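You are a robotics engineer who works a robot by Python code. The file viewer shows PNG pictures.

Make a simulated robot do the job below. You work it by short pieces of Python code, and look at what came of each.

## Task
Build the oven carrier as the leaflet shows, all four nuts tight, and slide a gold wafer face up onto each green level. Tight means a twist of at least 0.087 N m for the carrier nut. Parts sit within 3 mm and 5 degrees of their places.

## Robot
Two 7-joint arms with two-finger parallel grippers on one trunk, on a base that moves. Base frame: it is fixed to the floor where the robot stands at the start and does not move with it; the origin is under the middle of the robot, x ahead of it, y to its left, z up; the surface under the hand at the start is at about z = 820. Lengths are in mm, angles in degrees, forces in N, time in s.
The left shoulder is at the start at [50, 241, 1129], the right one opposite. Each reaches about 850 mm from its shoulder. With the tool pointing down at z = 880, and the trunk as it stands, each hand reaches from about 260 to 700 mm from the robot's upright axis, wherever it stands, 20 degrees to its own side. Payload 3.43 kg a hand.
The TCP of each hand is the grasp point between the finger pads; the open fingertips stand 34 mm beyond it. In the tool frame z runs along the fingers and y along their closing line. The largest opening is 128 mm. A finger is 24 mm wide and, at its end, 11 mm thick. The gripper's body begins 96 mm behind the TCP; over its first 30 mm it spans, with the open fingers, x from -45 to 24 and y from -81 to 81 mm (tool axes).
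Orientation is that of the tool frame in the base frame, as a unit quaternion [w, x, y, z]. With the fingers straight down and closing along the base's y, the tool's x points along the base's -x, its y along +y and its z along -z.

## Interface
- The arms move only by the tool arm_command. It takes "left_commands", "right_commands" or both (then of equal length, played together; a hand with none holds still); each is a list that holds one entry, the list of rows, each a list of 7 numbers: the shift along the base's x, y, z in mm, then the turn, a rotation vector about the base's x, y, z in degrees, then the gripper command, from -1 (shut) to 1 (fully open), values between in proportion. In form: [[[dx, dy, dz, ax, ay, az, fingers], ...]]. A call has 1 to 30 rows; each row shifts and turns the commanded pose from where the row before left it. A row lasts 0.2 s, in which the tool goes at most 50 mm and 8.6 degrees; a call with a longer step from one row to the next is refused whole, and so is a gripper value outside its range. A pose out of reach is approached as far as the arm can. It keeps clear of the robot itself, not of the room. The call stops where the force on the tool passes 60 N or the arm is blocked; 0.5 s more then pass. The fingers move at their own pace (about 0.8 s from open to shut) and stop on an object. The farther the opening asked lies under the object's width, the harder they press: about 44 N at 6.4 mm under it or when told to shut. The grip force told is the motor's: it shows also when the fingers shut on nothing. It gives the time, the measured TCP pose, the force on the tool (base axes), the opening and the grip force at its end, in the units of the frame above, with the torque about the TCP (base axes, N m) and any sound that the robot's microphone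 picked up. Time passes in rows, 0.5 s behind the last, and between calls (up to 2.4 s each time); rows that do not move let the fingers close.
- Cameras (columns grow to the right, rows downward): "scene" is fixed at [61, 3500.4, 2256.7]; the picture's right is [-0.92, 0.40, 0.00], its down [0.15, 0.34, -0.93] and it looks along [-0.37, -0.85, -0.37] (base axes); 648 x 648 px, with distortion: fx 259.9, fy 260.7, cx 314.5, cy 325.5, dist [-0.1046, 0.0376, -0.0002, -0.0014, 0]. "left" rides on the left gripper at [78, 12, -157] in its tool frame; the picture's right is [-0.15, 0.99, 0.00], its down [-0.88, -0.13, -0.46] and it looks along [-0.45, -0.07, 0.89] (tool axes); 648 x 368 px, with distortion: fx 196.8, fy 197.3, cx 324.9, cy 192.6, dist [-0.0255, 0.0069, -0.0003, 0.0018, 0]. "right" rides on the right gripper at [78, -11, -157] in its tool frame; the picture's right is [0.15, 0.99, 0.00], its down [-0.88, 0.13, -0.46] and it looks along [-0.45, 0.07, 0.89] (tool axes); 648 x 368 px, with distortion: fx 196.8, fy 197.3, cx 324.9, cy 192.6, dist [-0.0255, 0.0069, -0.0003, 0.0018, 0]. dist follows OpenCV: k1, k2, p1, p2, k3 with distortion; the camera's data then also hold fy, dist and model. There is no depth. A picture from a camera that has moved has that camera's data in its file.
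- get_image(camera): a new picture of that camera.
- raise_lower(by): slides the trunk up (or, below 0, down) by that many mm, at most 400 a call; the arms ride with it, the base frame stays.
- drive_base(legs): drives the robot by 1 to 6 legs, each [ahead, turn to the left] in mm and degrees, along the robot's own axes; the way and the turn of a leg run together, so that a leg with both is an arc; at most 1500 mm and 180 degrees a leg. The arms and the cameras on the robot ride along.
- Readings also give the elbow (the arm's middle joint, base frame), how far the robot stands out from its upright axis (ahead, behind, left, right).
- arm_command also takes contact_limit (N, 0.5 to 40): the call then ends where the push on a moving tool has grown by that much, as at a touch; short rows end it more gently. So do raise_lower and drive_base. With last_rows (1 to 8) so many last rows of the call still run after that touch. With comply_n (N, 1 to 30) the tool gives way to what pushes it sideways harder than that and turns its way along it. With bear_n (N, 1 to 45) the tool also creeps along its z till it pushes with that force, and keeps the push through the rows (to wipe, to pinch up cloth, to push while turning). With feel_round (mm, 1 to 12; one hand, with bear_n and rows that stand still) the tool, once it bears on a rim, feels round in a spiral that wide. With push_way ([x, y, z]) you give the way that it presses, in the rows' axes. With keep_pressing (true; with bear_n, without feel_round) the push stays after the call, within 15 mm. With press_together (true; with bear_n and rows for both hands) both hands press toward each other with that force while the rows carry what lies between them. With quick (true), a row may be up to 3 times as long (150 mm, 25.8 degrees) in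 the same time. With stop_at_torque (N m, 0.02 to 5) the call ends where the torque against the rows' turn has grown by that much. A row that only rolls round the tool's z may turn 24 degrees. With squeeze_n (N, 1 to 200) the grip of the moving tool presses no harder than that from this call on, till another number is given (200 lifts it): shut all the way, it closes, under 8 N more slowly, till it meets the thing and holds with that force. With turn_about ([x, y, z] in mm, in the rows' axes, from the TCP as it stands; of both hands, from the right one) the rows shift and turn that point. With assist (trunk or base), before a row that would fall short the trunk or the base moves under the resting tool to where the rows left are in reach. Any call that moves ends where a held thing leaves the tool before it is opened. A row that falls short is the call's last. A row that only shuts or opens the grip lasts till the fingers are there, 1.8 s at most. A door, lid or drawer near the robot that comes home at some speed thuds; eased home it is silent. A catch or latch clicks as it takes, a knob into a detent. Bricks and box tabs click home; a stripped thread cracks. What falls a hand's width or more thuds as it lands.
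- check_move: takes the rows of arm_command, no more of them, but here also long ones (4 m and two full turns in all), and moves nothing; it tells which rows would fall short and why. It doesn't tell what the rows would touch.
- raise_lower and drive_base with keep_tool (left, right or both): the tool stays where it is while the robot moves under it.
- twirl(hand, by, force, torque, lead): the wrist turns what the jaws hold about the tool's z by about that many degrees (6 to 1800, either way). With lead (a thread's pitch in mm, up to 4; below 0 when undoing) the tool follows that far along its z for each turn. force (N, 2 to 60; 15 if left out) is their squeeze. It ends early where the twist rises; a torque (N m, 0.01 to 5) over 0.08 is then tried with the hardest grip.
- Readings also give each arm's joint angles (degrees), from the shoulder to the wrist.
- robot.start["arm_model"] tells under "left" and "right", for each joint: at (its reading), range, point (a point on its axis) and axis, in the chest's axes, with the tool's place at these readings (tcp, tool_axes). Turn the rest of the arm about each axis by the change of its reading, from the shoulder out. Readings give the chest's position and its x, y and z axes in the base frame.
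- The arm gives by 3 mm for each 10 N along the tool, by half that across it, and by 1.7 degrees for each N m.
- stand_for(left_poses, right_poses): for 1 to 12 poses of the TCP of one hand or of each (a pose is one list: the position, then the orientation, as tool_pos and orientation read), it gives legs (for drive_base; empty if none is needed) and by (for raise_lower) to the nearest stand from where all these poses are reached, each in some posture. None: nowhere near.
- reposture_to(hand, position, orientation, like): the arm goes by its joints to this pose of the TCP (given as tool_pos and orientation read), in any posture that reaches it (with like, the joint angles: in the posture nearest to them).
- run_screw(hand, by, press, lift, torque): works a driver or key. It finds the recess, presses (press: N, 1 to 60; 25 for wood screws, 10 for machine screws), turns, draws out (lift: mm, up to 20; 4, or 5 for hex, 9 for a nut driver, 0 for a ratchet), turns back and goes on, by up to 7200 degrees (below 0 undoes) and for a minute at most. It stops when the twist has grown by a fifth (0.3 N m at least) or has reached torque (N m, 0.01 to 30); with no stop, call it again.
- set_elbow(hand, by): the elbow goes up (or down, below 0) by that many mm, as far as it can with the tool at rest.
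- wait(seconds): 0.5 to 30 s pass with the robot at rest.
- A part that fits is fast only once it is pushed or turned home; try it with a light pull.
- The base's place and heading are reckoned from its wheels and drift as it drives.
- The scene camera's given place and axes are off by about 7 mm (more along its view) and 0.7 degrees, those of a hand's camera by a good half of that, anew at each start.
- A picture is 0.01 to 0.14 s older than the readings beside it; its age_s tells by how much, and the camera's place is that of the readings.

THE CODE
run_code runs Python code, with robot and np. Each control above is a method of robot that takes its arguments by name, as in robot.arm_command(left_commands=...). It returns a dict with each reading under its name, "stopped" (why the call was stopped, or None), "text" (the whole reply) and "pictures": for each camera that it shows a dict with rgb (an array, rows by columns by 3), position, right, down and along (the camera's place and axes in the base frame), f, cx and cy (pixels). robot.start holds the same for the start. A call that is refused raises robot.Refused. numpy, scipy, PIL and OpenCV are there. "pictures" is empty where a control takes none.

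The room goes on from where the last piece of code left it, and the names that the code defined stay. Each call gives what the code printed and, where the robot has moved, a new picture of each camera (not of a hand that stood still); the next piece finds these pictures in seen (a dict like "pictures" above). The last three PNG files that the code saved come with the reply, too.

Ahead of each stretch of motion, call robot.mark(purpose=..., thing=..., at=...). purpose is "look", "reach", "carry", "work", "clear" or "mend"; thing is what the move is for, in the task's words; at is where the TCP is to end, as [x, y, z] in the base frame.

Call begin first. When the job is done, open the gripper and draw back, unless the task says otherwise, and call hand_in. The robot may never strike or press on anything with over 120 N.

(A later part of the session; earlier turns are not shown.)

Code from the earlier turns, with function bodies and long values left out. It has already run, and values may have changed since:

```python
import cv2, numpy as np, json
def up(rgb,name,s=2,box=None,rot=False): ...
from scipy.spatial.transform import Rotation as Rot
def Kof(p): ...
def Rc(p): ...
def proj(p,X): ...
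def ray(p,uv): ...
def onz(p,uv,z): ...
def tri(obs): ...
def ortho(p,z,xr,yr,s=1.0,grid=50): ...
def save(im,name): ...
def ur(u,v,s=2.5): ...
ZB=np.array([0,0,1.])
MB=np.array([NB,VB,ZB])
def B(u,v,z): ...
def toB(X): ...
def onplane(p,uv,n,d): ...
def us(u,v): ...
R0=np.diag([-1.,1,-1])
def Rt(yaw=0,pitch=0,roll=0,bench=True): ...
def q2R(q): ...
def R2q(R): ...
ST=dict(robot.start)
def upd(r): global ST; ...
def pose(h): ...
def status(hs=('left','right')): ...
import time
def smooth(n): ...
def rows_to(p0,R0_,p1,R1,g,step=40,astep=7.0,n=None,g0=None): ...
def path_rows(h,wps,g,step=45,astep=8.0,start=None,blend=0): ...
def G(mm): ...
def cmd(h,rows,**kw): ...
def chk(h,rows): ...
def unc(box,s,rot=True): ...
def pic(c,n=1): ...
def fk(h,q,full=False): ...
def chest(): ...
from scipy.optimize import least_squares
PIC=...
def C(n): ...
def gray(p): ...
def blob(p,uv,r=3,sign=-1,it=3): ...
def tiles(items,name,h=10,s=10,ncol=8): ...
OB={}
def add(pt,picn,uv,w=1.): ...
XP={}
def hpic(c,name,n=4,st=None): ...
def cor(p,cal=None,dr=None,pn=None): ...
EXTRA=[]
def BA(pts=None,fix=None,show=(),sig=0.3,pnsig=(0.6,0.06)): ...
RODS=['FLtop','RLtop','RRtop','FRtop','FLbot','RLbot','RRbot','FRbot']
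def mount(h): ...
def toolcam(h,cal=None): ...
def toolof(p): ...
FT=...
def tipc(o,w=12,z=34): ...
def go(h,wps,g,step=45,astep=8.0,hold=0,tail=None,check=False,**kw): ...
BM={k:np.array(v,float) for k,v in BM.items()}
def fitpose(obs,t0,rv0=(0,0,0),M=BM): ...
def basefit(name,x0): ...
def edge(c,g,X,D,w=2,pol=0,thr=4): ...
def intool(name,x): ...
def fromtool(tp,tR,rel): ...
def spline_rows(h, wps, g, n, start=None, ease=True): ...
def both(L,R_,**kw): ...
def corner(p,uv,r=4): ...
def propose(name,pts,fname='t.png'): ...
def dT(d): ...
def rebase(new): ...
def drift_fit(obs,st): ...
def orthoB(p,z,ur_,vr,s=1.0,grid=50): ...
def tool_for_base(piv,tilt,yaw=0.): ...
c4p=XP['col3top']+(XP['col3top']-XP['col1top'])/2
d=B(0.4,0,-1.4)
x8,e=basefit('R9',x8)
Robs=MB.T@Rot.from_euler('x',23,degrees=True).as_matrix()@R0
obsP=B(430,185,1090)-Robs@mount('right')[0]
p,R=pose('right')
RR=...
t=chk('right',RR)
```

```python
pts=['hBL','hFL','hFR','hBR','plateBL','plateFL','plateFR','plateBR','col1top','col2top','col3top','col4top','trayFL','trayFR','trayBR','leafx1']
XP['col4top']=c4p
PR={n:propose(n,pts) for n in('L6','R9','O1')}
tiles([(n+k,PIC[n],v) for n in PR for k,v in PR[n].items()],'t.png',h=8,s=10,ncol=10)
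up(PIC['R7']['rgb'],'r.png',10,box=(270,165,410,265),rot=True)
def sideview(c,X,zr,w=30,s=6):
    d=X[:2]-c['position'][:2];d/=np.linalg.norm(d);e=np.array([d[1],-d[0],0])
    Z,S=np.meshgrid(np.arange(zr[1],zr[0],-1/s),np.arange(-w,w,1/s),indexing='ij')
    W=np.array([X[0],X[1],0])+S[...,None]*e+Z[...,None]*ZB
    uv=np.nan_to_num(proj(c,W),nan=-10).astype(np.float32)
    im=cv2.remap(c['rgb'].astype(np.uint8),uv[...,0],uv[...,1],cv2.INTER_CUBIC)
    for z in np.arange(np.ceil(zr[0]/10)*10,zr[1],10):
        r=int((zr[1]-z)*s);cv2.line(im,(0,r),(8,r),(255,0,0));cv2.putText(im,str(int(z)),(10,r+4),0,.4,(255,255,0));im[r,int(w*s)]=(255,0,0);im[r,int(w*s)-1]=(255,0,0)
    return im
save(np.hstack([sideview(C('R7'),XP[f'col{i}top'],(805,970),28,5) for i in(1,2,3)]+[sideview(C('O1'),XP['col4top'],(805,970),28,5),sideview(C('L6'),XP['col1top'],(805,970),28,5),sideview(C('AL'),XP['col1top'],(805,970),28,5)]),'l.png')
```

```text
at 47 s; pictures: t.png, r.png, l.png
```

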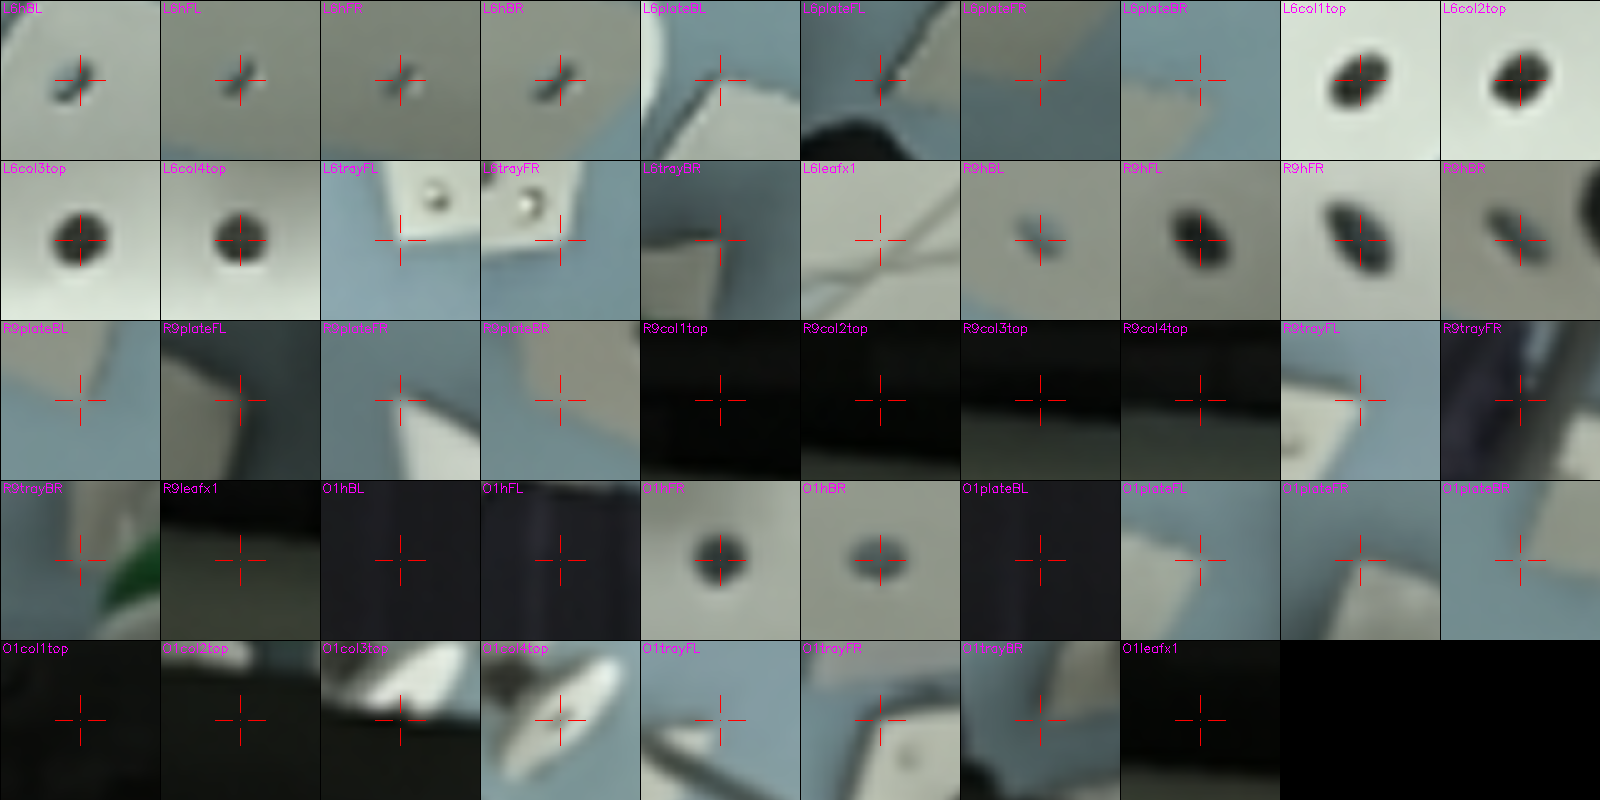

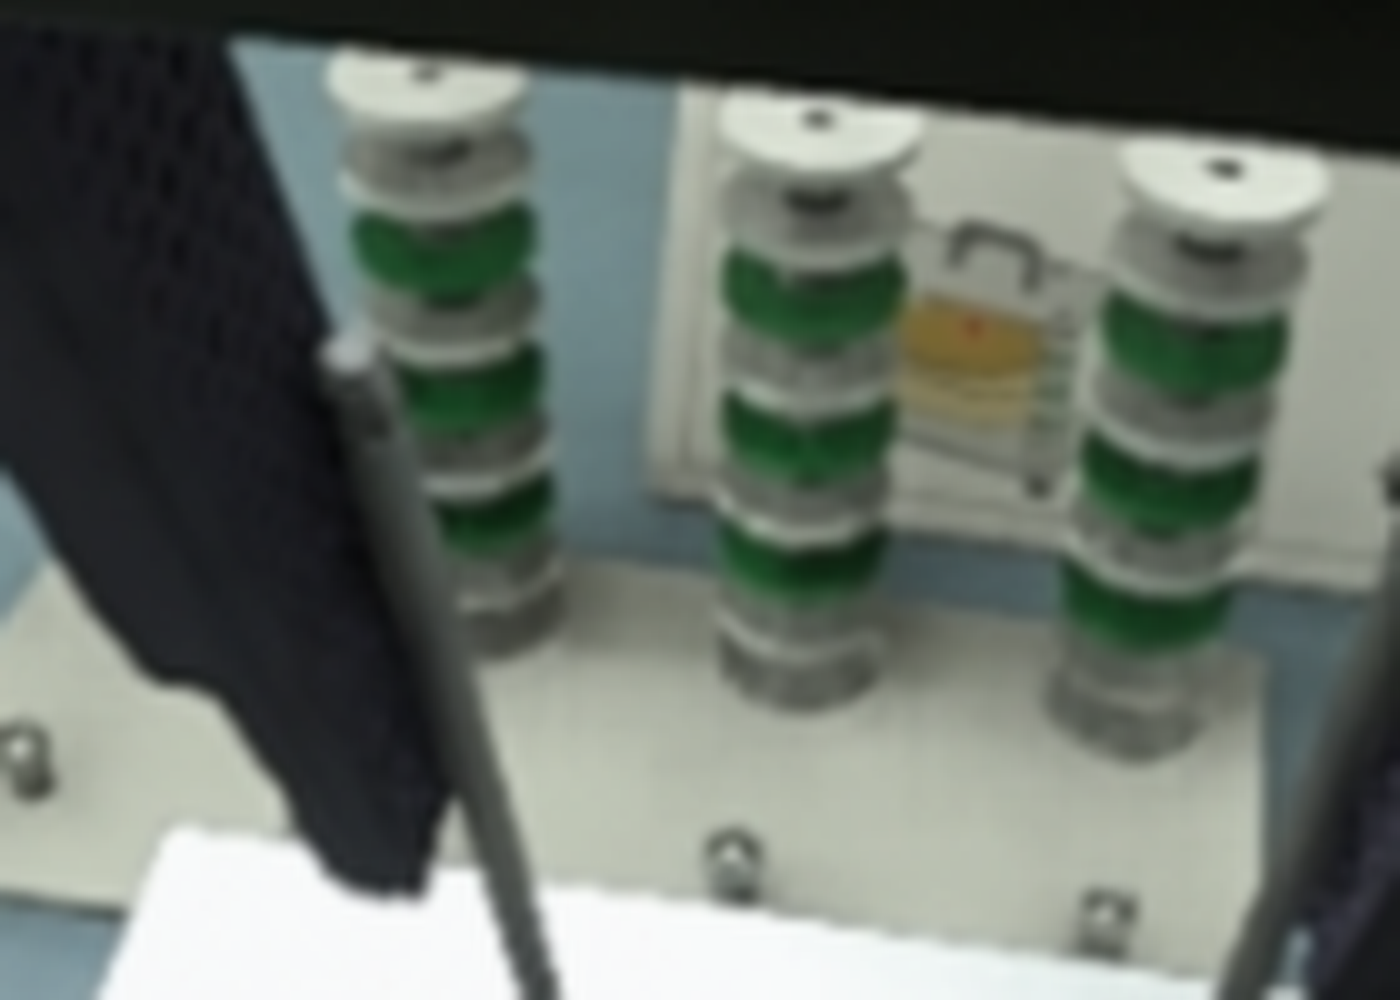

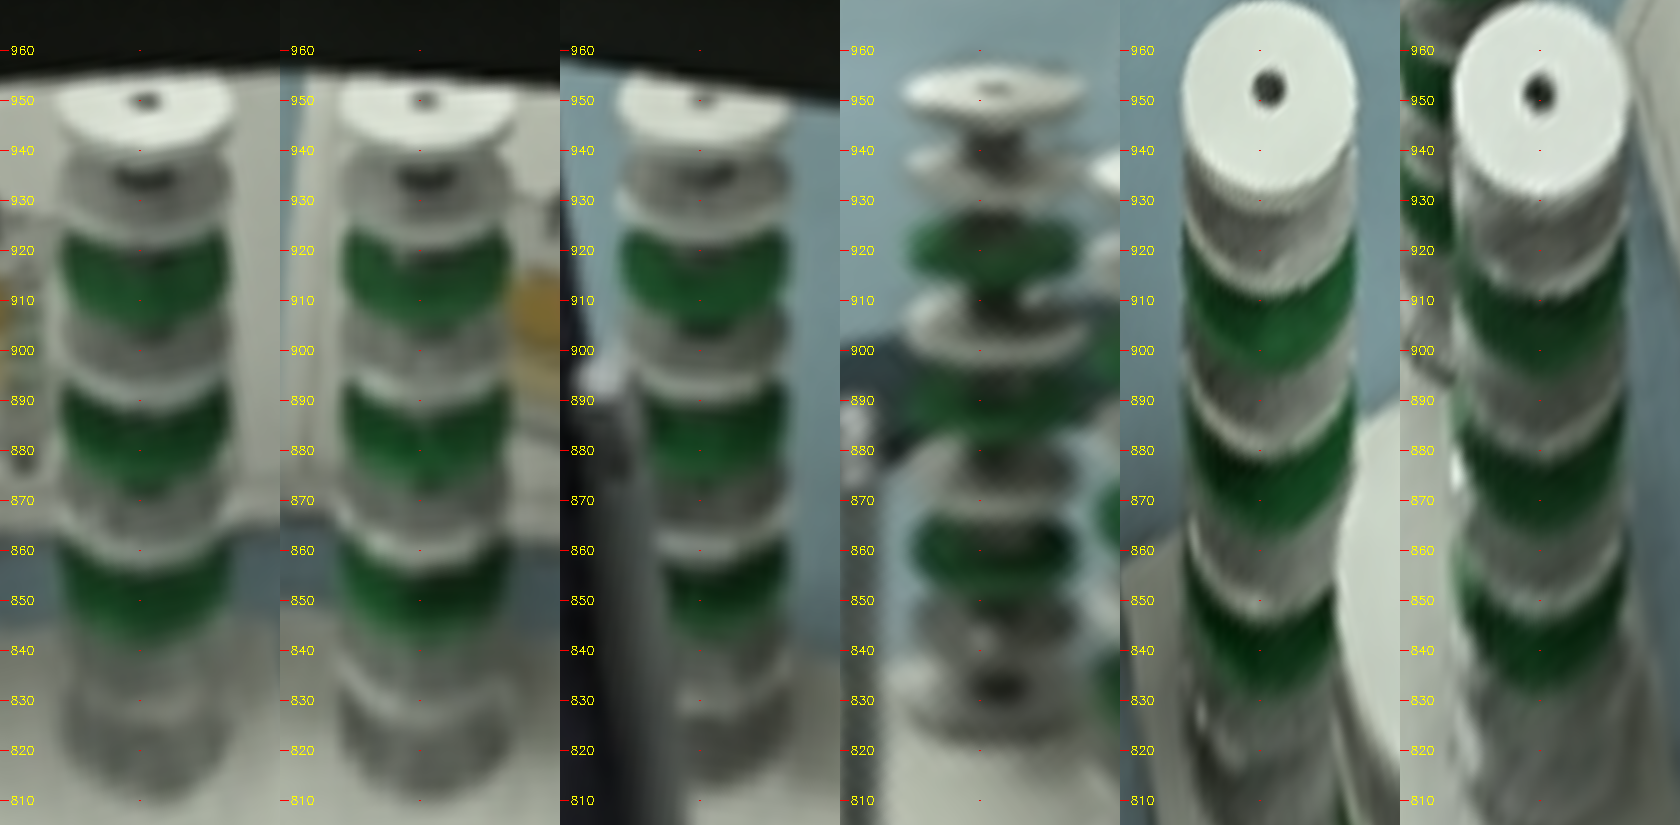

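```python
for k in ['col1top','col2top','col3top','col4top']: add(k,'L6',PR['L6'][k],2)
for k in ['hBL','hFL','hFR','hBR']: add(k,'L6',PR['L6'][k]+[0,.1],.7);add(k,'R9',PR['R9'][k],1.5)
add('trayFL','L6',PR['L6']['trayFL']+[-.5,.5]);add('trayFR','L6',PR['L6']['trayFR']+[.8,.8]);add('trayBR','L6',PR['L6']['trayBR']+[.3,-.3],.7);add('plateBL','L6',PR['L6']['plateBL']+[-.2,-.5],.7)
add('leafx1','L6',PR['L6']['leafx1']+[-.7,2.9],.7)
add('plateFR','R9',PR['R9']['plateFR']+[-.6,-.5],.7);add('trayFL','R9',PR['R9']['trayFL']+[.3,-.6],.7)
for k in ['hFR','hBR']: add(k,'O1',PR['O1'][k],2)
add('col4top','O1',PR['O1']['col4top'],1);add('plateFR','O1',PR['O1']['plateFR']+[0,-.3],.7);add('trayFR','O1',PR['O1']['trayFR']+[-.3,-.5],.7)
h=unc((270,165,410,265),10)
for k,uv in {'col1top':(1226,168),'col2top':(819,119),'col3top':(427,74)}.items(): add(k,'R7',h(*uv),1.3)
for k in ['hBL','hFL','hFR','hBR']: add(k,'R7',blob(PIC['R7'],proj(C('R7'),XP[k]),4),1.5)
for k in ['col1top','col2top','col3top','col4top']: add(k,'L7',blob(PIC['L7'],PR['L6'][k],5),2)
t0=time.time();BA(show=['hBL','hFL','hFR','hBR','col1top','col2top','col3top','col4top','trayFL','trayFR'],pnsig=(0.7,0.08));print(time.time()-t0)
for hh in FT:
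    o,uv=FT[hh][0];print(hh,onz(toolcam(hh),uv,32).tolist())
tp,tR=toolof(PIC['L7']);print(toB(tp),toB(tR[:,2]),tR.T@(XP['col4top']-tp))
```

```text
cal {'left': array([-1.84, -2.72, -5.52, -0.19,  0.31, -0.37]), 'right': array([ 2.76, -0.42, -2.43, -0.16,  0.08,  0.27])} 
sd [0.52 0.72 0.94 0.07 0.07 0.08 0.89 0.91 0.96 0.08 0.07 0.08] 
drift {0: array([14.77, -9.04, -0.71]), 1: array([13.3 ,  0.74,  0.24]), 2: array([0., 0., 0.])}
P0L rms 0.17 pn [0.3  0.07 0.33 0.   0.01 0.02] []
L1 rms 0.11 pn [-0.16 -0.29 -0.77 -0.    0.02  0.02] []
R2 rms 0.14 pn [-0.64  0.08 -0.04 -0.02 -0.01  0.03] []
AL rms 0.21 pn [-0.11 -0.52  0.16 -0.07 -0.02  0.  ] []
R1 rms 0.3 pn [ 0.05 -0.2  -0.14  0.01  0.03  0.  ] []
P0R rms 0.32 pn [-0.27 -0.09  0.01 -0.02  0.04 -0.  ] [('tab', array([-1.01,  0.17]))]
R6 rms 0.13 pn [ 0.22  0.    0.58 -0.01 -0.07  0.03] []
AR rms 0.26 pn [ 0.43  0.07 -0.18 -0.02  0.   -0.04] []
R5 rms 0.23 pn [ 0.53  0.54  0.26  0.02 -0.06  0.03] []
L5 rms 0.19 pn [-0.16  0.29  0.05  0.05  0.   -0.01] []
L6 rms 0.24 pn [ 0.25 -0.47 -0.56 -0.01 -0.09 -0.01] []
R7 rms 0.1 pn [ 0.1  -0.18  0.5  -0.01 -0.03 -0.02] []
L7 rms 0.05 pn [ 0.22  0.11  0.65 -0.    0.    0.05] []
L4 rms 0.23 pn [-0.08  0.34 -0.09  0.06  0.01 -0.04] []
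R9 rms 0.1 pn [-0.63 -0.11 -0.29  0.01  0.04 -0.03] []
O1 rms 0.12 pn [-0.11  0.37 -0.49  0.    0.04  0.04] []
hBL [646.84 318.27 824.28] sd [0.76 0.86 1.16]
hFL [551.26 311.49 823.71] sd [0.8  0.88 1.15]
hFR [521.39 233.09 823.67] sd [0.89 0.99 1.16]
hBR [588.21 164.3  823.86] sd [0.95 1.06 1.19]
col1top [715.27 473.83 950.94] sd [0.59 0.66 1.03]
col2top [715.65 543.79 950.94] sd [0.54 0.58 1.04]
col3top [716.12 613.55 950.98] sd [0.52 0.51 1.05]
col4top [716.72 683.43 951.19] sd [0.52 0.48 1.1 ]
trayFL [622.41 713.44 825.27] sd [0.66 0.73 1.34]
trayFR [620.95 444.34 825.28] sd [0.75 0.76 1.25]
14.896535396575928
left [[10.819084801706694, -64.32162128292478, 32.0], [11.394588963265363, 65.27392749722705, 32.0], [-12.028961184760007, -64.09270359452208, 32.0], [-11.609535678205816, 65.5687034635383, 32.0]]
right [[9.329565536189293, -56.584397291712136, 32.0], [9.509624149466902, 57.81583379667112, 32.0], [-13.953378668540552, -56.31383532150565, 32.0], [-14.403366773175804, 58.35630589298459, 32.0]]
[ 715.09  684.02 1029.1 ] [ 0.  0. -1.] [ 1.56  0.72 77.91]
at 47 s; pictures: none, as the robot has not moved
```

```python
def rel_rows(d,g,n=None,step=35,rv=(0,0,0)):
    d=np.array(d,float);n=n or int(max(1,np.ceil(1.3*np.linalg.norm(d)/step)))
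    return [[*map(float,d*k),*map(float,np.array(rv)*k),float(g)] for k in np.diff(smooth(n))]
def still(g,n=1): return [[0,0,0,0,0,0,float(g)]]*n
RL180=Rt(180,0)
gp=B(*toB(XP['col4top'])[:2],922)
robot.mark(purpose='reach',thing='column 1 of 4',at=list(map(float,gp)))
rows=spline_rows('left',[(gp+[0,0,75],RL180),(gp,RL180)],G(48),7,start=(tp,tR))
r=cmd('left',rows);status(['left'])
hpic('left','L8')
r=cmd('left',still(-1),squeeze_n=200);status(['left'])
hpic('left','L9')
up(np.vstack([PIC['L8']['rgb'][100:260,240:420],PIC['L9']['rgb'][100:260,240:420]]),'l.png',5)
```

```text
left B [715.29 682.99 921.9 ] z [-0.  0. -1.] x [ 1.  0. -0.] F [ 0.57  0.69 -0.1 ] M [-0.02, 0.05, -0.04] open 48.0 gf 0.0 q [91.7, 32.3, -108.2, 64.4, -81.0, 75.2, 27.9]
t 49.3 stopped None base [292.7, 306.7, -21.2] chest [291.6, 305.3, 1230.8]
left B [715.17 683.26 921.8 ] z [-0.  0. -1.] x [ 1.  0. -0.] F [-0.1   0.72  0.6 ] M [0.02, 0.0, -0.03] open 34.6 gf 43.8 q [91.7, 32.3, -108.3, 64.4, -81.1, 75.2, 27.9]
t 50.3 stopped None base [292.7, 306.7, -21.2] chest [291.6, 305.4, 1230.8]
at 50 s; pictures: scene, left, l.png
```

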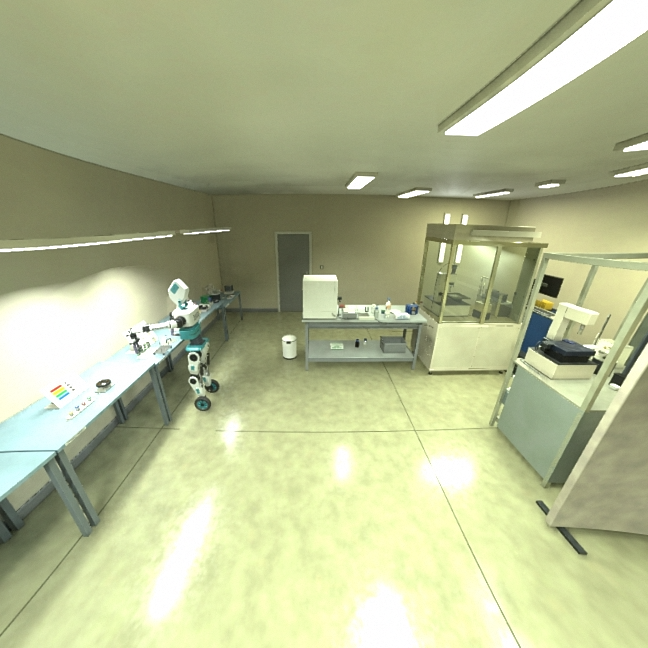

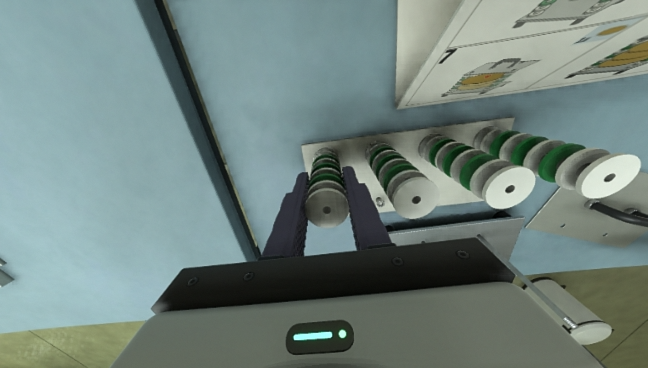

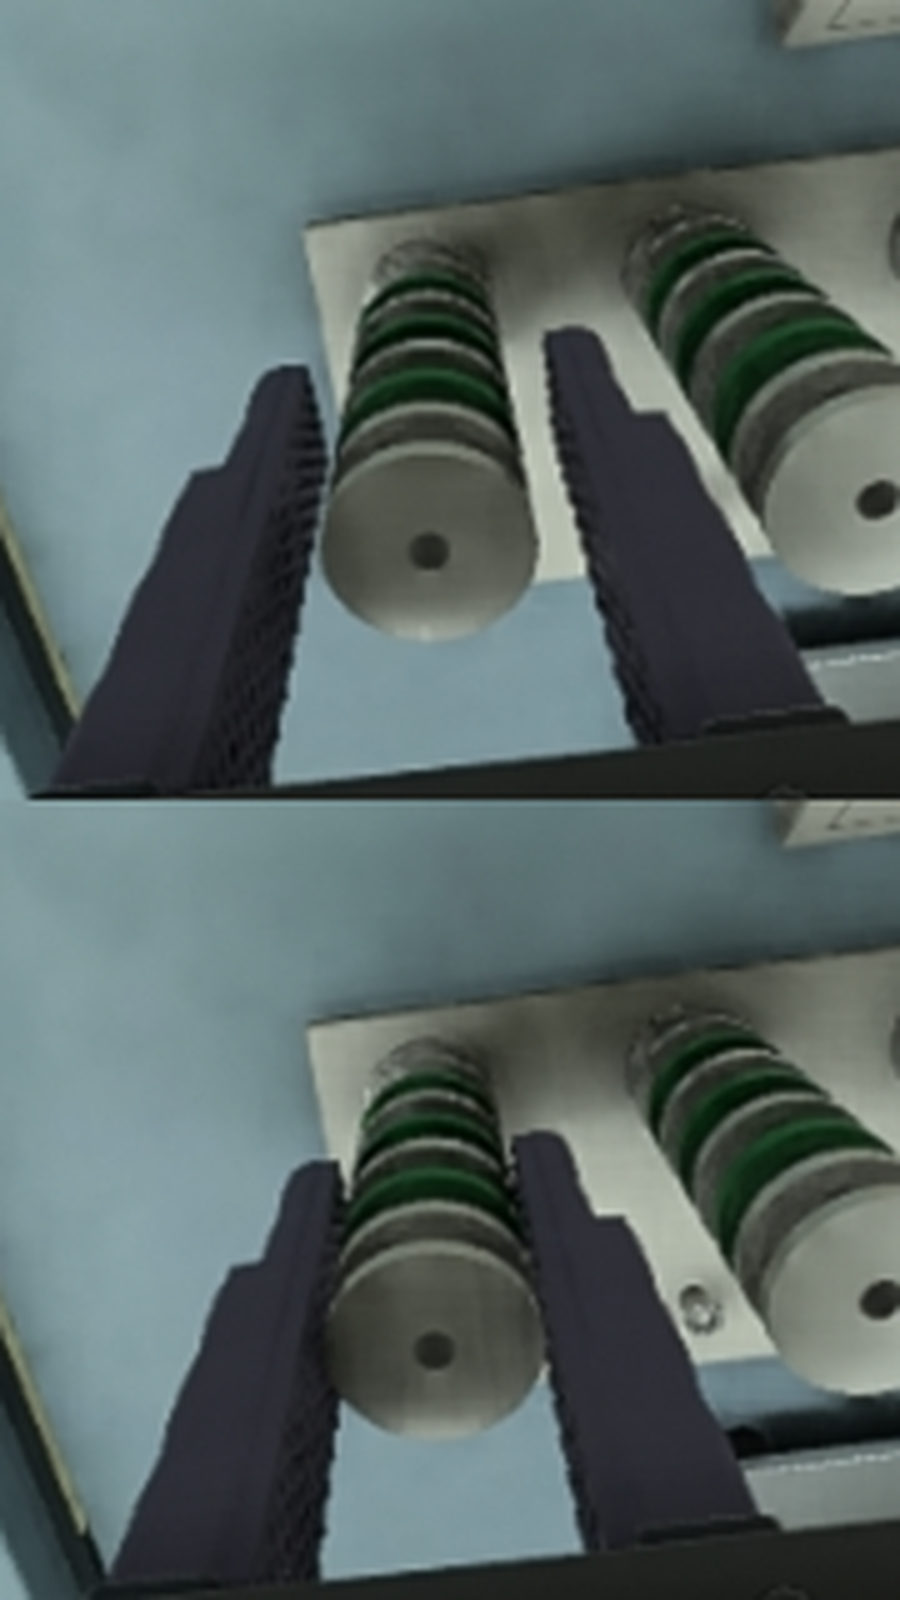

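```python
h=unc((350,30,648,280),5)
for k,uv in {'FLtop':(524,533),'RLtop':(756,271),'RRtop':(922,230),'FRtop':(858,508),'FLbot':(940,664),'RLbot':(1094,462),'RRbot':(1246,447),'FRbot':(1258,677),'cFL':(872,749),'cFR':(1291,786),'cRR':(1395,381)}.items(): add('n'+k,'O1',h(*uv))
cO=C('O1')
xn,e=fitpose([(cO,k,OB['n'+k]['O1'][0]) for k in['FLtop','RLtop','RRtop','FRtop','FLbot','RLbot','RRbot','FRbot','cFL','cFR','cRR']],[569,508,846.5]);print(xn,e.T)
for k in BM:
    if 'n'+k in OB: XP['n'+k]=onz(cO,OB['n'+k]['O1'][0],846.2+BM[k][2]);print(k,toB(XP['n'+k]))
def base_pt(x,k): return B(*x[:3])+MB.T@Rot.from_rotvec(x[3:],degrees=True).as_matrix()@BM[k]
def fit_level(obs,x0):
    def res(y):
        x=np.r_[y[:3],0,0,y[3]];return np.concatenate([proj(p,base_pt(x,k))-np.array(uv) for p,k,uv in obs])
    S=least_squares(res,[x0[0],x0[1],x0[2],x0[5]],loss='soft_l1');return np.r_[S.x[:3],0,0,S.x[3]],S.fun
xn,e=fit_level([(cO,k,OB['n'+k]['O1'][0]) for k in BM if 'n'+k in OB],xn);print(xn)
rodFL=base_pt(xn,'FLtop');print(toB(rodFL))
tp,tR=toolof(PIC['L9']);tp=gp+B(-.6,0,0)
over=B(*toB(rodFL)[:2],1080)
robot.mark(purpose='carry',thing='column 1 onto the front left rod',at=list(map(float,B(*toB(rodFL)[:2],940.5))))
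rows=spline_rows('left',[(tp+[0,0,70],RL180),(tp+[0,0,135],RL180),(B(660,662,1098),RL180),(over+[0,0,16]+B(30,12,0),RL180),(over,RL180)],-1,16,start=(tp,RL180))
t=chk('left',rows);print(t)
if 'every row' in t:
    r=cmd('left',rows);status()
    hpic('left','L10',6);hpic('right','O2',6)
    up(PIC['O2']['rgb'],'r.png',6,box=(420,90,648,280),rot=True);up(PIC['L10']['rgb'],'l.png',6,box=(260,60,520,260))
```

```text
[571.55 507.4  848.6   -0.23  -0.24   0.57] [[ 0.1  -0.2  -0.2  -0.02 -0.35  0.14 -0.07 -0.46  0.6   1.06 -0.25]
 [-0.28 -0.47  0.24 -0.14 -0.22  0.   -0.1   0.17  0.42 -0.11  0.81]]
RLbot [572.43 552.47 846.2 ]
RRbot [573.77 468.43 846.2 ]
FLbot [484.85 593.27 846.2 ]
FRbot [485.97 427.23 846.2 ]
cFL [450.53 611.27 846.2 ]
cFR [453.69 401.33 846.2 ]
cRR [596.93 405.31 846.2 ]
FLtop [484.83 595.99 977.5 ]
FRtop [486.58 429.79 977.5 ]
RLtop [574.72 559.18 977.5 ]
RRtop [574.37 472.29 977.5 ]
[571.33 507.87 848.35   0.     0.     0.6 ]
[483.76 589.45 979.65]
every row is in reach
left B [ 485.67  589.87 1080.  ] z [-0.  0. -1.] x [ 1.  0. -0.] F [ 0.76  0.77 -0.4 ] M [-0.01, 0.01, -0.01] open 34.6 gf 43.5 q [116.3, 48.4, -101.5, 125.1, -71.0, 87.3, 71.7]
right B [505.33 257.11 950.  ] z [ 0.01  0.39 -0.92] x [-1.  0. -0.] F [ 0.05 -0.85  0.2 ] M [0.03, 0.01, 0.03] open 0.0 gf 34.4 q [91.4, 62.7, -104.9, 128.0, -88.8, 57.8, -114.7]
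t 54.0 stopped None base [292.7, 306.7, -21.2] chest [293.3, 305.7, 1230.0]
at 54 s; pictures: scene, left, r.png, l.png
```

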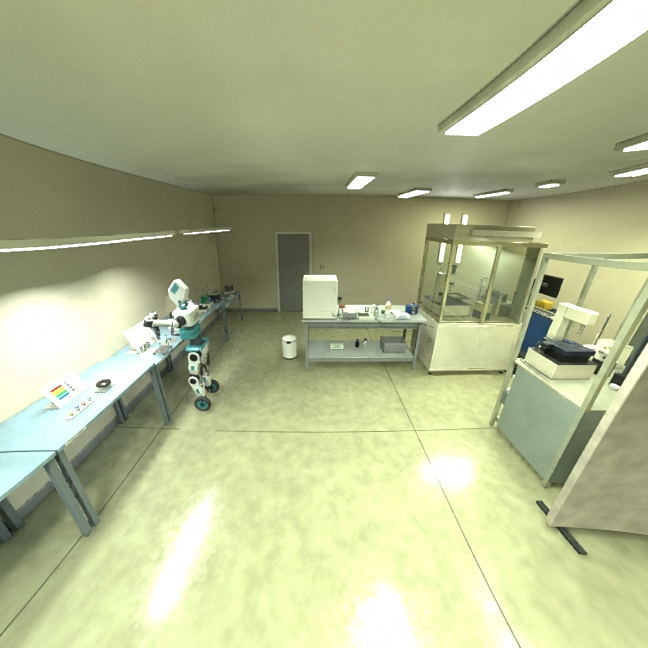

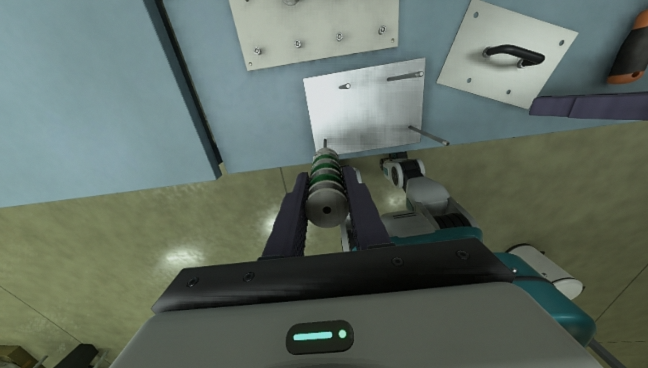

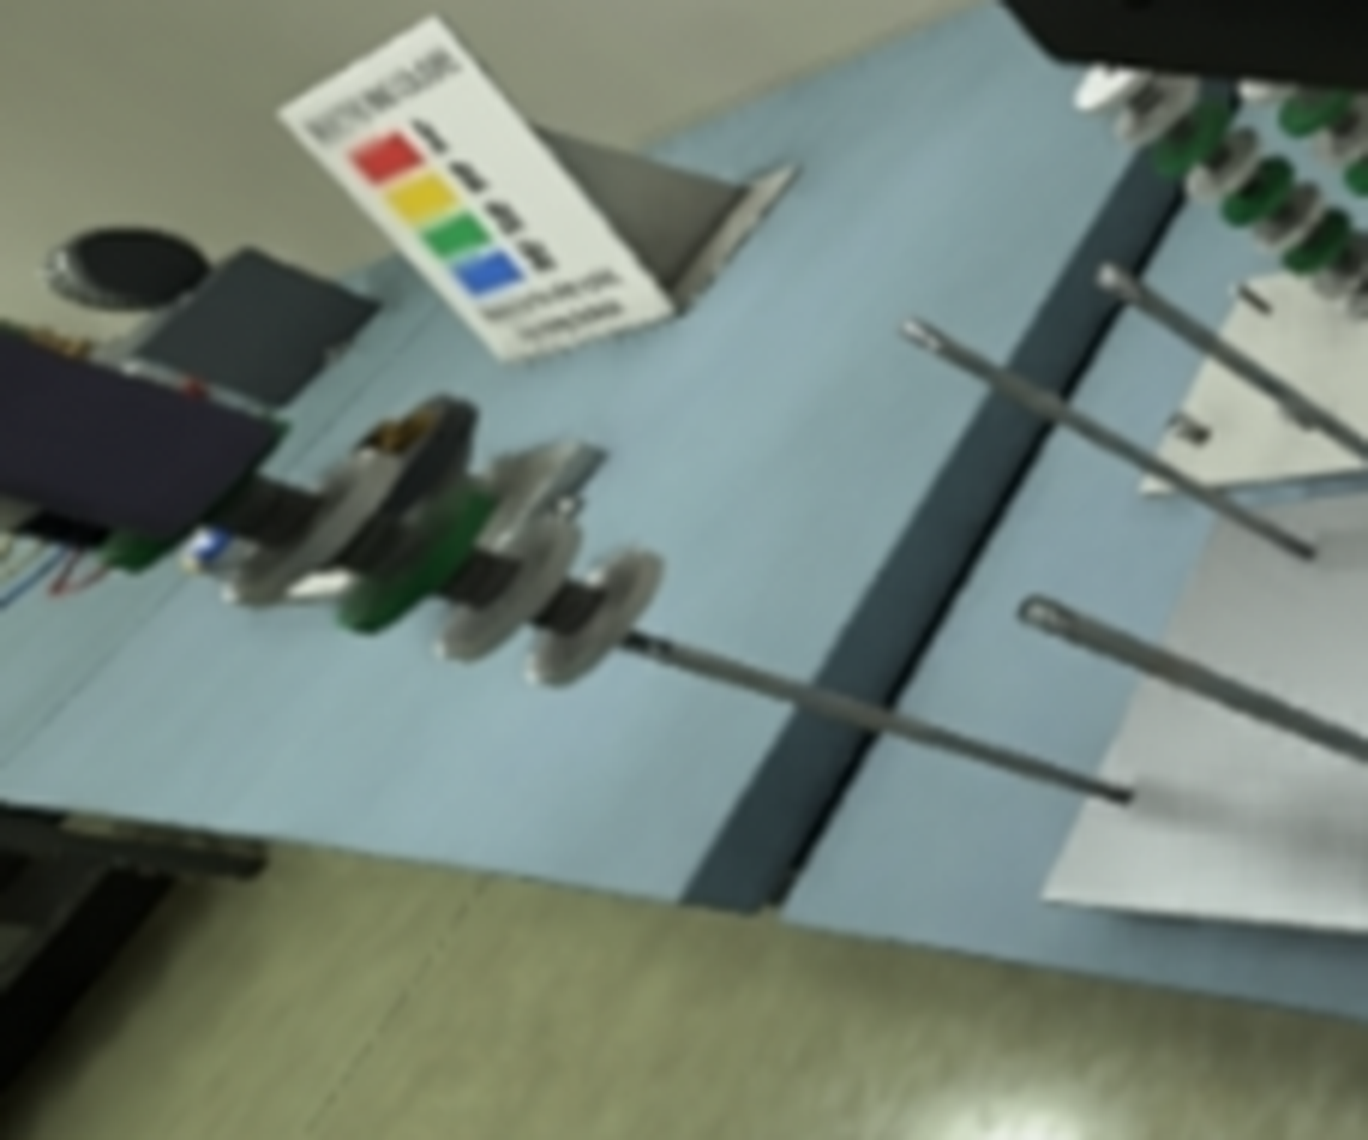

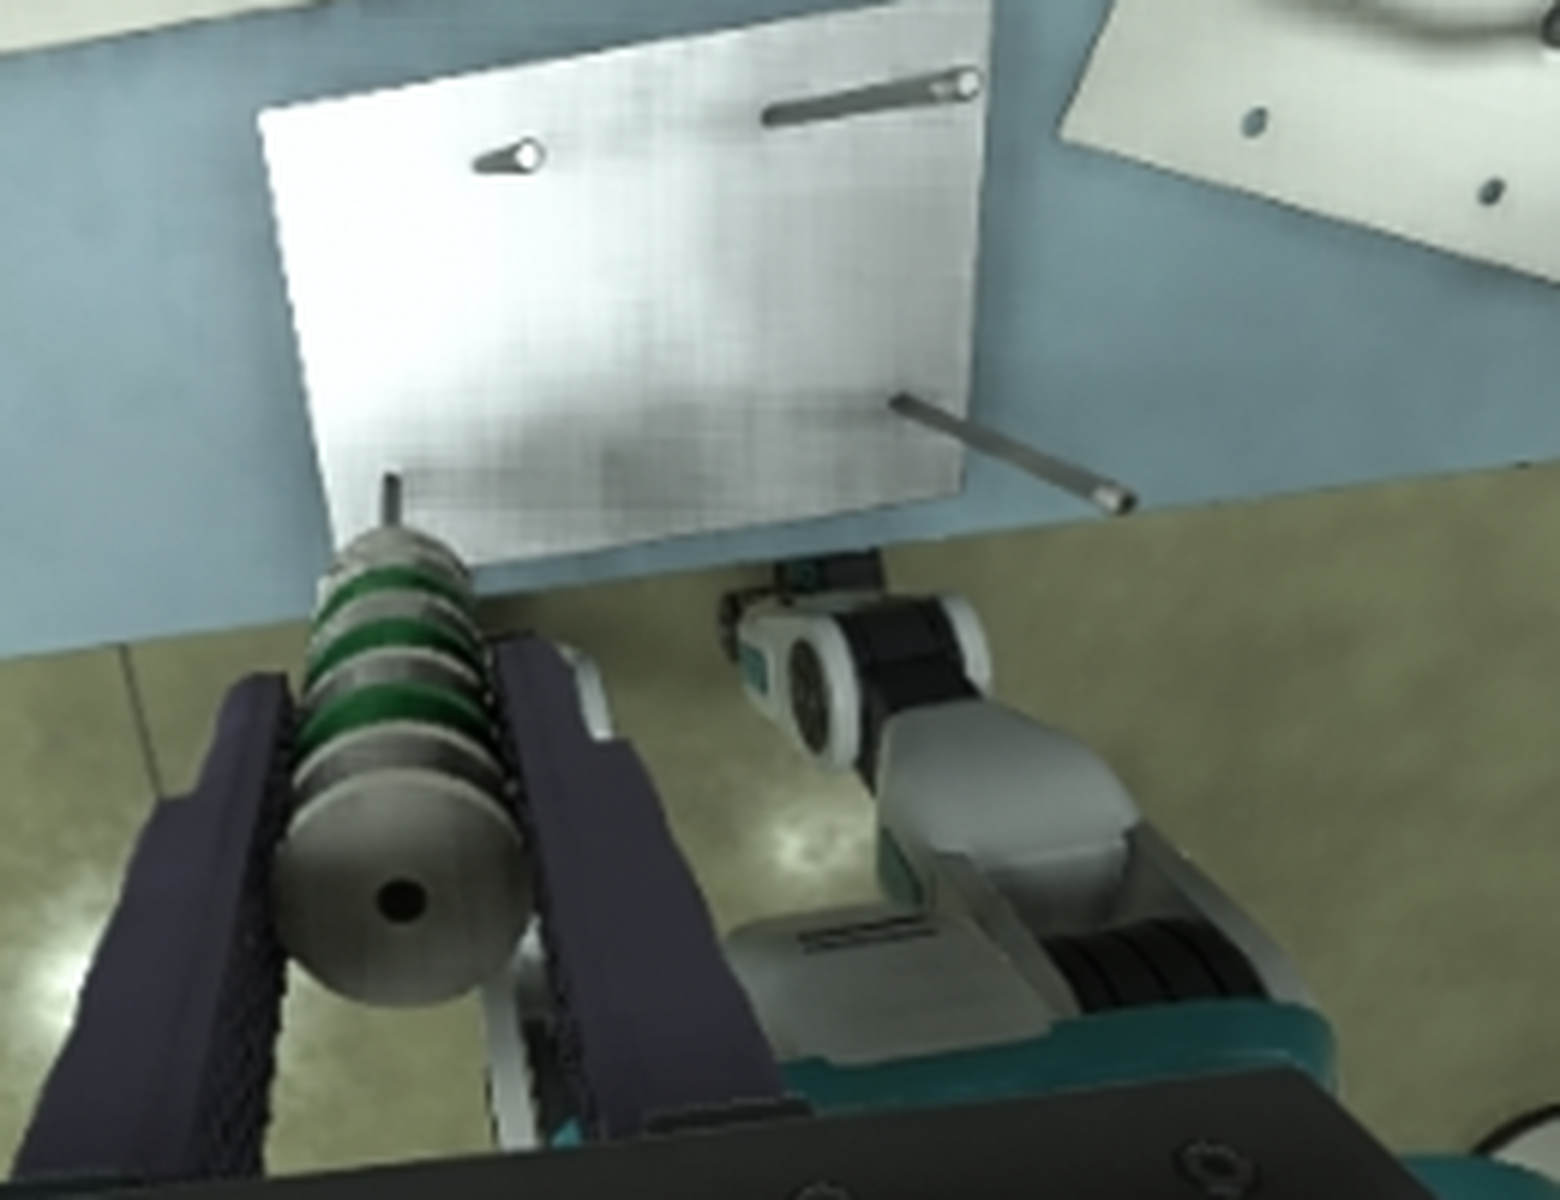

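```python
h=unc((260,60,520,260),6,False)
for k,uv in {'RLtop':(528,155),'RRtop':(964,83),'FRtop':(1124,500),'FLbot':(391,480),'RLbot':(481,163),'RRbot':(770,117),'FRbot':(899,402),'cRL':(257,112),'cFR':(963,488)}.items(): add('n'+k,'L10',h(*uv),1.5 if 'top' in k else 1)
add('ncRR','L10',(425.3,57.6),.7)
for k in['hBL','hFL','hFR','hBR']: add(k,'L10',blob(PIC['L10'],proj(C('L10'),XP[k]),4),2)
for k in['trayFL','trayFR']: add(k,'L10',corner(PIC['L10'],proj(C('L10'),XP[k]),3),.7)
for k in['col1top','col2top','col3top']: add(k,'L9',blob(PIC['L9'],proj(C('L9'),XP[k]),7),2)
def rigid(cal,X):
    r=[]
    for k in('FL','FR','RL','RR'):
        if 'n'+k+'top' in X and 'n'+k+'bot' in X: r+=list((X['n'+k+'top']-X['n'+k+'bot'])[:2]/.25)
    zs=[X['n'+k+'top'][2] for k in('FL','FR','RL','RR') if 'n'+k+'top' in X];r+=list((np.array(zs)-np.mean(zs))/.3)
    zs=[X[k][2] for k in('col1top','col2top','col3top','col4top')];r+=list((np.array(zs)-np.mean(zs))/.2)
    zs=[X[k][2] for k in('hBL','hFL','hFR','hBR')];r+=list((np.array(zs)-np.mean(zs))/.2)
    return np.array(r)
EXTRA[:]=[rigid]
NR=['n'+k for k in RODS]
BA(show=NR+['hBL','hFL','hFR','hBR','col1top','col2top','col3top'],pnsig=(0.7,0.08))
def resect(name,obs,sig=.25,pnsig=(0.8,0.1),quiet=False):
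    p=PIC[name]
    def res(x):
        c=cor(p,pn=x);return np.r_[np.concatenate([(proj(c,XP[k])-np.array(uv))/sig for k,uv in obs.items()]),x/np.repeat(pnsig,3)]
    S=least_squares(res,np.zeros(6),loss='soft_l1');p['pn']=S.x
    if not quiet: print(name,'pn',S.x,'res',np.abs(S.fun[:-6]*sig).max().round(2))
    return cor(p)
def track(ref,name,keys,r=6):
    # same features in a nearly identical view
    g0=gray(PIC[ref]).astype(np.uint8);g1=gray(PIC[name]).astype(np.uint8)
    p0=np.array([OB[k][ref][0] for k in keys],np.float32)[:,None]
    p1,st,er=cv2.calcOpticalFlowPyrLK(g0,g1,p0,None,winSize=(2*r+1,2*r+1),maxLevel=1)
    return {k:p1[i,0].astype(float) for i,k in enumerate(keys) if st[i] and er[i]<8}
OKEYS=['hFR','hBR','plateFR','nFLbot','nFRbot','nRLbot','nRRbot','ncFR','ncRR','ncFL','nFRtop','nRLtop']
resect('O2',track('O1','O2',OKEYS))
X=(XP['nFLbot']);
save(np.hstack([sideview(C('O2'),X,(930,1050),28,10),sideview(C('L10'),X,(840,1140),28,10)[::2][:1200].copy()]) if False else np.hstack([sideview(C('O2'),X,(930,1050),28,10),cv2.resize(sideview(C('L10'),X,(830,1190),28,10),(560,1200),interpolation=cv2.INTER_AREA)]),'l.png')
```

```text
cal {'left': array([-1.88, -2.97, -5.44, -0.19,  0.28, -0.35]), 'right': array([ 3.  , -0.17, -2.41, -0.1 ,  0.06,  0.29])} 
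sd [0.47 0.69 0.9  0.06 0.06 0.07 0.79 0.86 0.94 0.07 0.06 0.08] 
drift {0: array([15.07, -8.56, -0.73]), 1: array([13.11,  1.24,  0.22]), 2: array([0., 0., 0.])}
P0L rms 0.17 pn [0.26 0.01 0.33 0.   0.02 0.02] []
L1 rms 0.12 pn [-0.23 -0.42 -0.58 -0.03  0.03  0.02] []
R2 rms 0.15 pn [-0.9   0.08 -0.12 -0.02 -0.01  0.03] []
AL rms 0.21 pn [-0.01 -0.57  0.25 -0.06 -0.    0.  ] []
R1 rms 0.3 pn [ 0.1  -0.16 -0.12  0.01  0.02  0.  ] []
P0R rms 0.32 pn [-0.23 -0.03  0.04 -0.01  0.04 -0.01] [('tab', array([-1.02,  0.14]))]
R6 rms 0.14 pn [ 0.25  0.    0.51 -0.01 -0.07  0.03] []
AR rms 0.26 pn [ 0.59  0.15 -0.16 -0.02 -0.01 -0.04] []
R5 rms 0.23 pn [ 0.59  0.53  0.2   0.01 -0.07  0.03] []
L5 rms 0.2 pn [-0.27  0.41  0.04  0.06  0.02 -0.01] []
L6 rms 0.25 pn [-0.16 -0.52 -0.41 -0.02 -0.05 -0.03] []
R7 rms 0.1 pn [ 0.02 -0.29  0.66 -0.01 -0.03 -0.03] []
L7 rms 0.04 pn [-0.22  0.04  0.81 -0.01  0.03  0.03] []
L9 rms 0.03 pn [ 1.9   0.35 -0.82  0.02 -0.06  0.04] []
L4 rms 0.23 pn [-0.17  0.38 -0.07  0.06  0.03 -0.03] []
R9 rms 0.11 pn [-0.8  -0.17 -0.15  0.    0.05 -0.03] []
L10 rms 0.16 pn [-0.12 -0.25  0.25  0.02  0.02 -0.04] []
O1 rms 0.13 pn [-0.    0.44 -0.72  0.02  0.06  0.05] []
nRLtop [571.2  551.42 979.47] sd [0.57 0.57 1.08]
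nRRtop [571.96 467.67 979.25] sd [0.59 0.63 1.06]
nFRtop [485.78 426.19 979.24] sd [0.66 0.7  1.05]
nFLbot [484.03 590.69 847.83] sd [0.72 0.81 1.37]
nRLbot [571.35 551.45 846.87] sd [0.6  0.6  1.34]
nRRbot [572.08 467.55 847.36] sd [0.62 0.65 1.33]
nFRbot [485.74 426.18 847.46] sd [0.68 0.72 1.26]
hBL [646.37 318.39 824.47] sd [0.68 0.76 1.12]
hFL [550.84 311.68 824.26] sd [0.7  0.77 1.12]
hFR [520.96 233.34 824.29] sd [0.79 0.88 1.12]
hBR [587.61 164.65 824.37] sd [0.85 0.96 1.14]
col1top [714.83 473.79 951.1 ] sd [0.55 0.59 1.01]
col2top [715.3  543.67 951.09] sd [0.5  0.52 1.01]
col3top [715.81 613.4  951.08] sd [0.48 0.47 1.02]
O2 pn [-0.2   0.55  0.39 -0.08 -0.08  0.06] res 0.74
Traceback (most recent call last):
  File "code30", line 35, in <module>
    save(np.hstack([sideview(C('O2'),X,(930,1050),28,10),sideview(C('L10'),X,(840,1140),28,10)[::2][:1200].copy()]) if False else np.hstack([sideview(C('O2'),X,(930,1050),28,10),cv2.resize(sideview(C('L10'),X,(830,1190),28,10),(560,1200),interpolation=cv2.INTER_AREA)]),'l.png')
                                                                                                                                             ~~~~~~~~^^^^^^^^^^^^^^^^^^^^^^^^^^^^
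  File "code26", line 14, in sideview
    r=int((zr[1]-z)*s);cv2.line(im,(0,r),(8,r),(255,0,0));cv2.putText(im,str(int(z)),(10,r+4),0,.4,(255,255,0));im[r,int(w*s)]=(255,0,0);im[r,int(w*s)-1]=(255,0,0)
                                                                                                                ~~^^^^^^^^^^^^
IndexError: index 1200 is out of bounds for axis 0 with size 1200
at 54 s; pictures: none, as the robot has not moved
```

```python
def sv(c,X,zr,w=25,s=10,sz=10,mark=True):
    d=X[:2]-c['position'][:2];d/=np.linalg.norm(d);e=np.array([d[1],-d[0],0])
    Z,S=np.meshgrid(np.arange(zr[1],zr[0],-1/sz),np.arange(-w,w+1e-6,1/s),indexing='ij')
    W=np.array([X[0],X[1],0])+S[...,None]*e+Z[...,None]*ZB
    uv=np.nan_to_num(proj(c,W),nan=-10).astype(np.float32)
    im=cv2.remap(c['rgb'].astype(np.uint8),uv[...,0],uv[...,1],cv2.INTER_CUBIC)
    if mark:
        for z in np.arange(np.ceil((zr[0]+1)/10)*10,zr[1],10):
            r=int((zr[1]-z)*sz);cv2.line(im,(0,r),(8,r),(255,0,0));cv2.putText(im,str(int(z)),(10,r+4),0,.4,(255,255,0))
        for o in(0,-17,17,-6,6): im[::6,int((w+o)*s)]=(255,0,0) if o==0 else (255,255,0)
    return im,e
def symc(c,X,z0,z1,r,w=2.0,rng=4):
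    # lateral offset of a body of radius r: match the two edges' gradients
    im,e=sv(c,X,(z0,z1),r+w+rng+1,10,4,False);pr=im.astype(float).mean(0);g=np.linalg.norm(pr[4:]-pr[:-4],axis=1);s=(np.arange(len(g))+2)/10-(r+w+rng+1)
    best=None
    for o in np.arange(-rng,rng,.05):
        t=np.arange(r-w,r+w,.1);a=np.interp(o-t,s,g);b=np.interp(o+t,s,g);v=(a*b).sum()
        if best is None or v>best[0]: best=(v,o,t[np.argmax(a*b)])
    return round(best[1],2),round(best[2],1)
a,ea=sv(C('O2'),X,(935,1045));b,eb=sv(C('L10'),X,(835,1165),sz=10/3)
save(np.hstack([a,b[:1100]]),'l.png');print(toB(ea),toB(eb))
c=C('O2');print('rod',[symc(c,X,z,z+10,2.6) for z in(880,945,955,965)],'flanges',[symc(c,X,z-1.5,z+1.5,17) for z in(987.5,1002.5,1017.5,1032.5)],'core',[symc(c,X,z-1.5,z+1.5,6) for z in(994,1009,1024)])
c=C('L10');print('rod',[symc(c,X,z,z+15,2.6) for z in(860,880)],'top',symc(c,X,1105,1112,17),'hole',symc(c,X,1106,1111,3))
```

```text
[ 0.99 -0.14  0.  ] [0.15 0.99 0.  ]
rod [(np.float64(0.3), np.float64(2.7)), (np.float64(0.2), np.float64(2.7)), (np.float64(0.2), np.float64(2.9)), (np.float64(0.3), np.float64(2.6))] flanges [(np.float64(3.95), np.float64(15.9)), (np.float64(3.95), np.float64(16.8)), (np.float64(3.95), np.float64(18.0)), (np.float64(3.95), np.float64(16.5))] core [(np.float64(3.4), np.float64(6.1)), (np.float64(3.2), np.float64(6.3)), (np.float64(2.7), np.float64(7.6))]
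rod [(np.float64(-0.15), np.float64(3.1)), (np.float64(-0.0), np.float64(3.1))] top (np.float64(-1.65), np.float64(16.5)) hole (np.float64(-1.8), np.float64(2.8))
at 54 s; pictures: l.png
```

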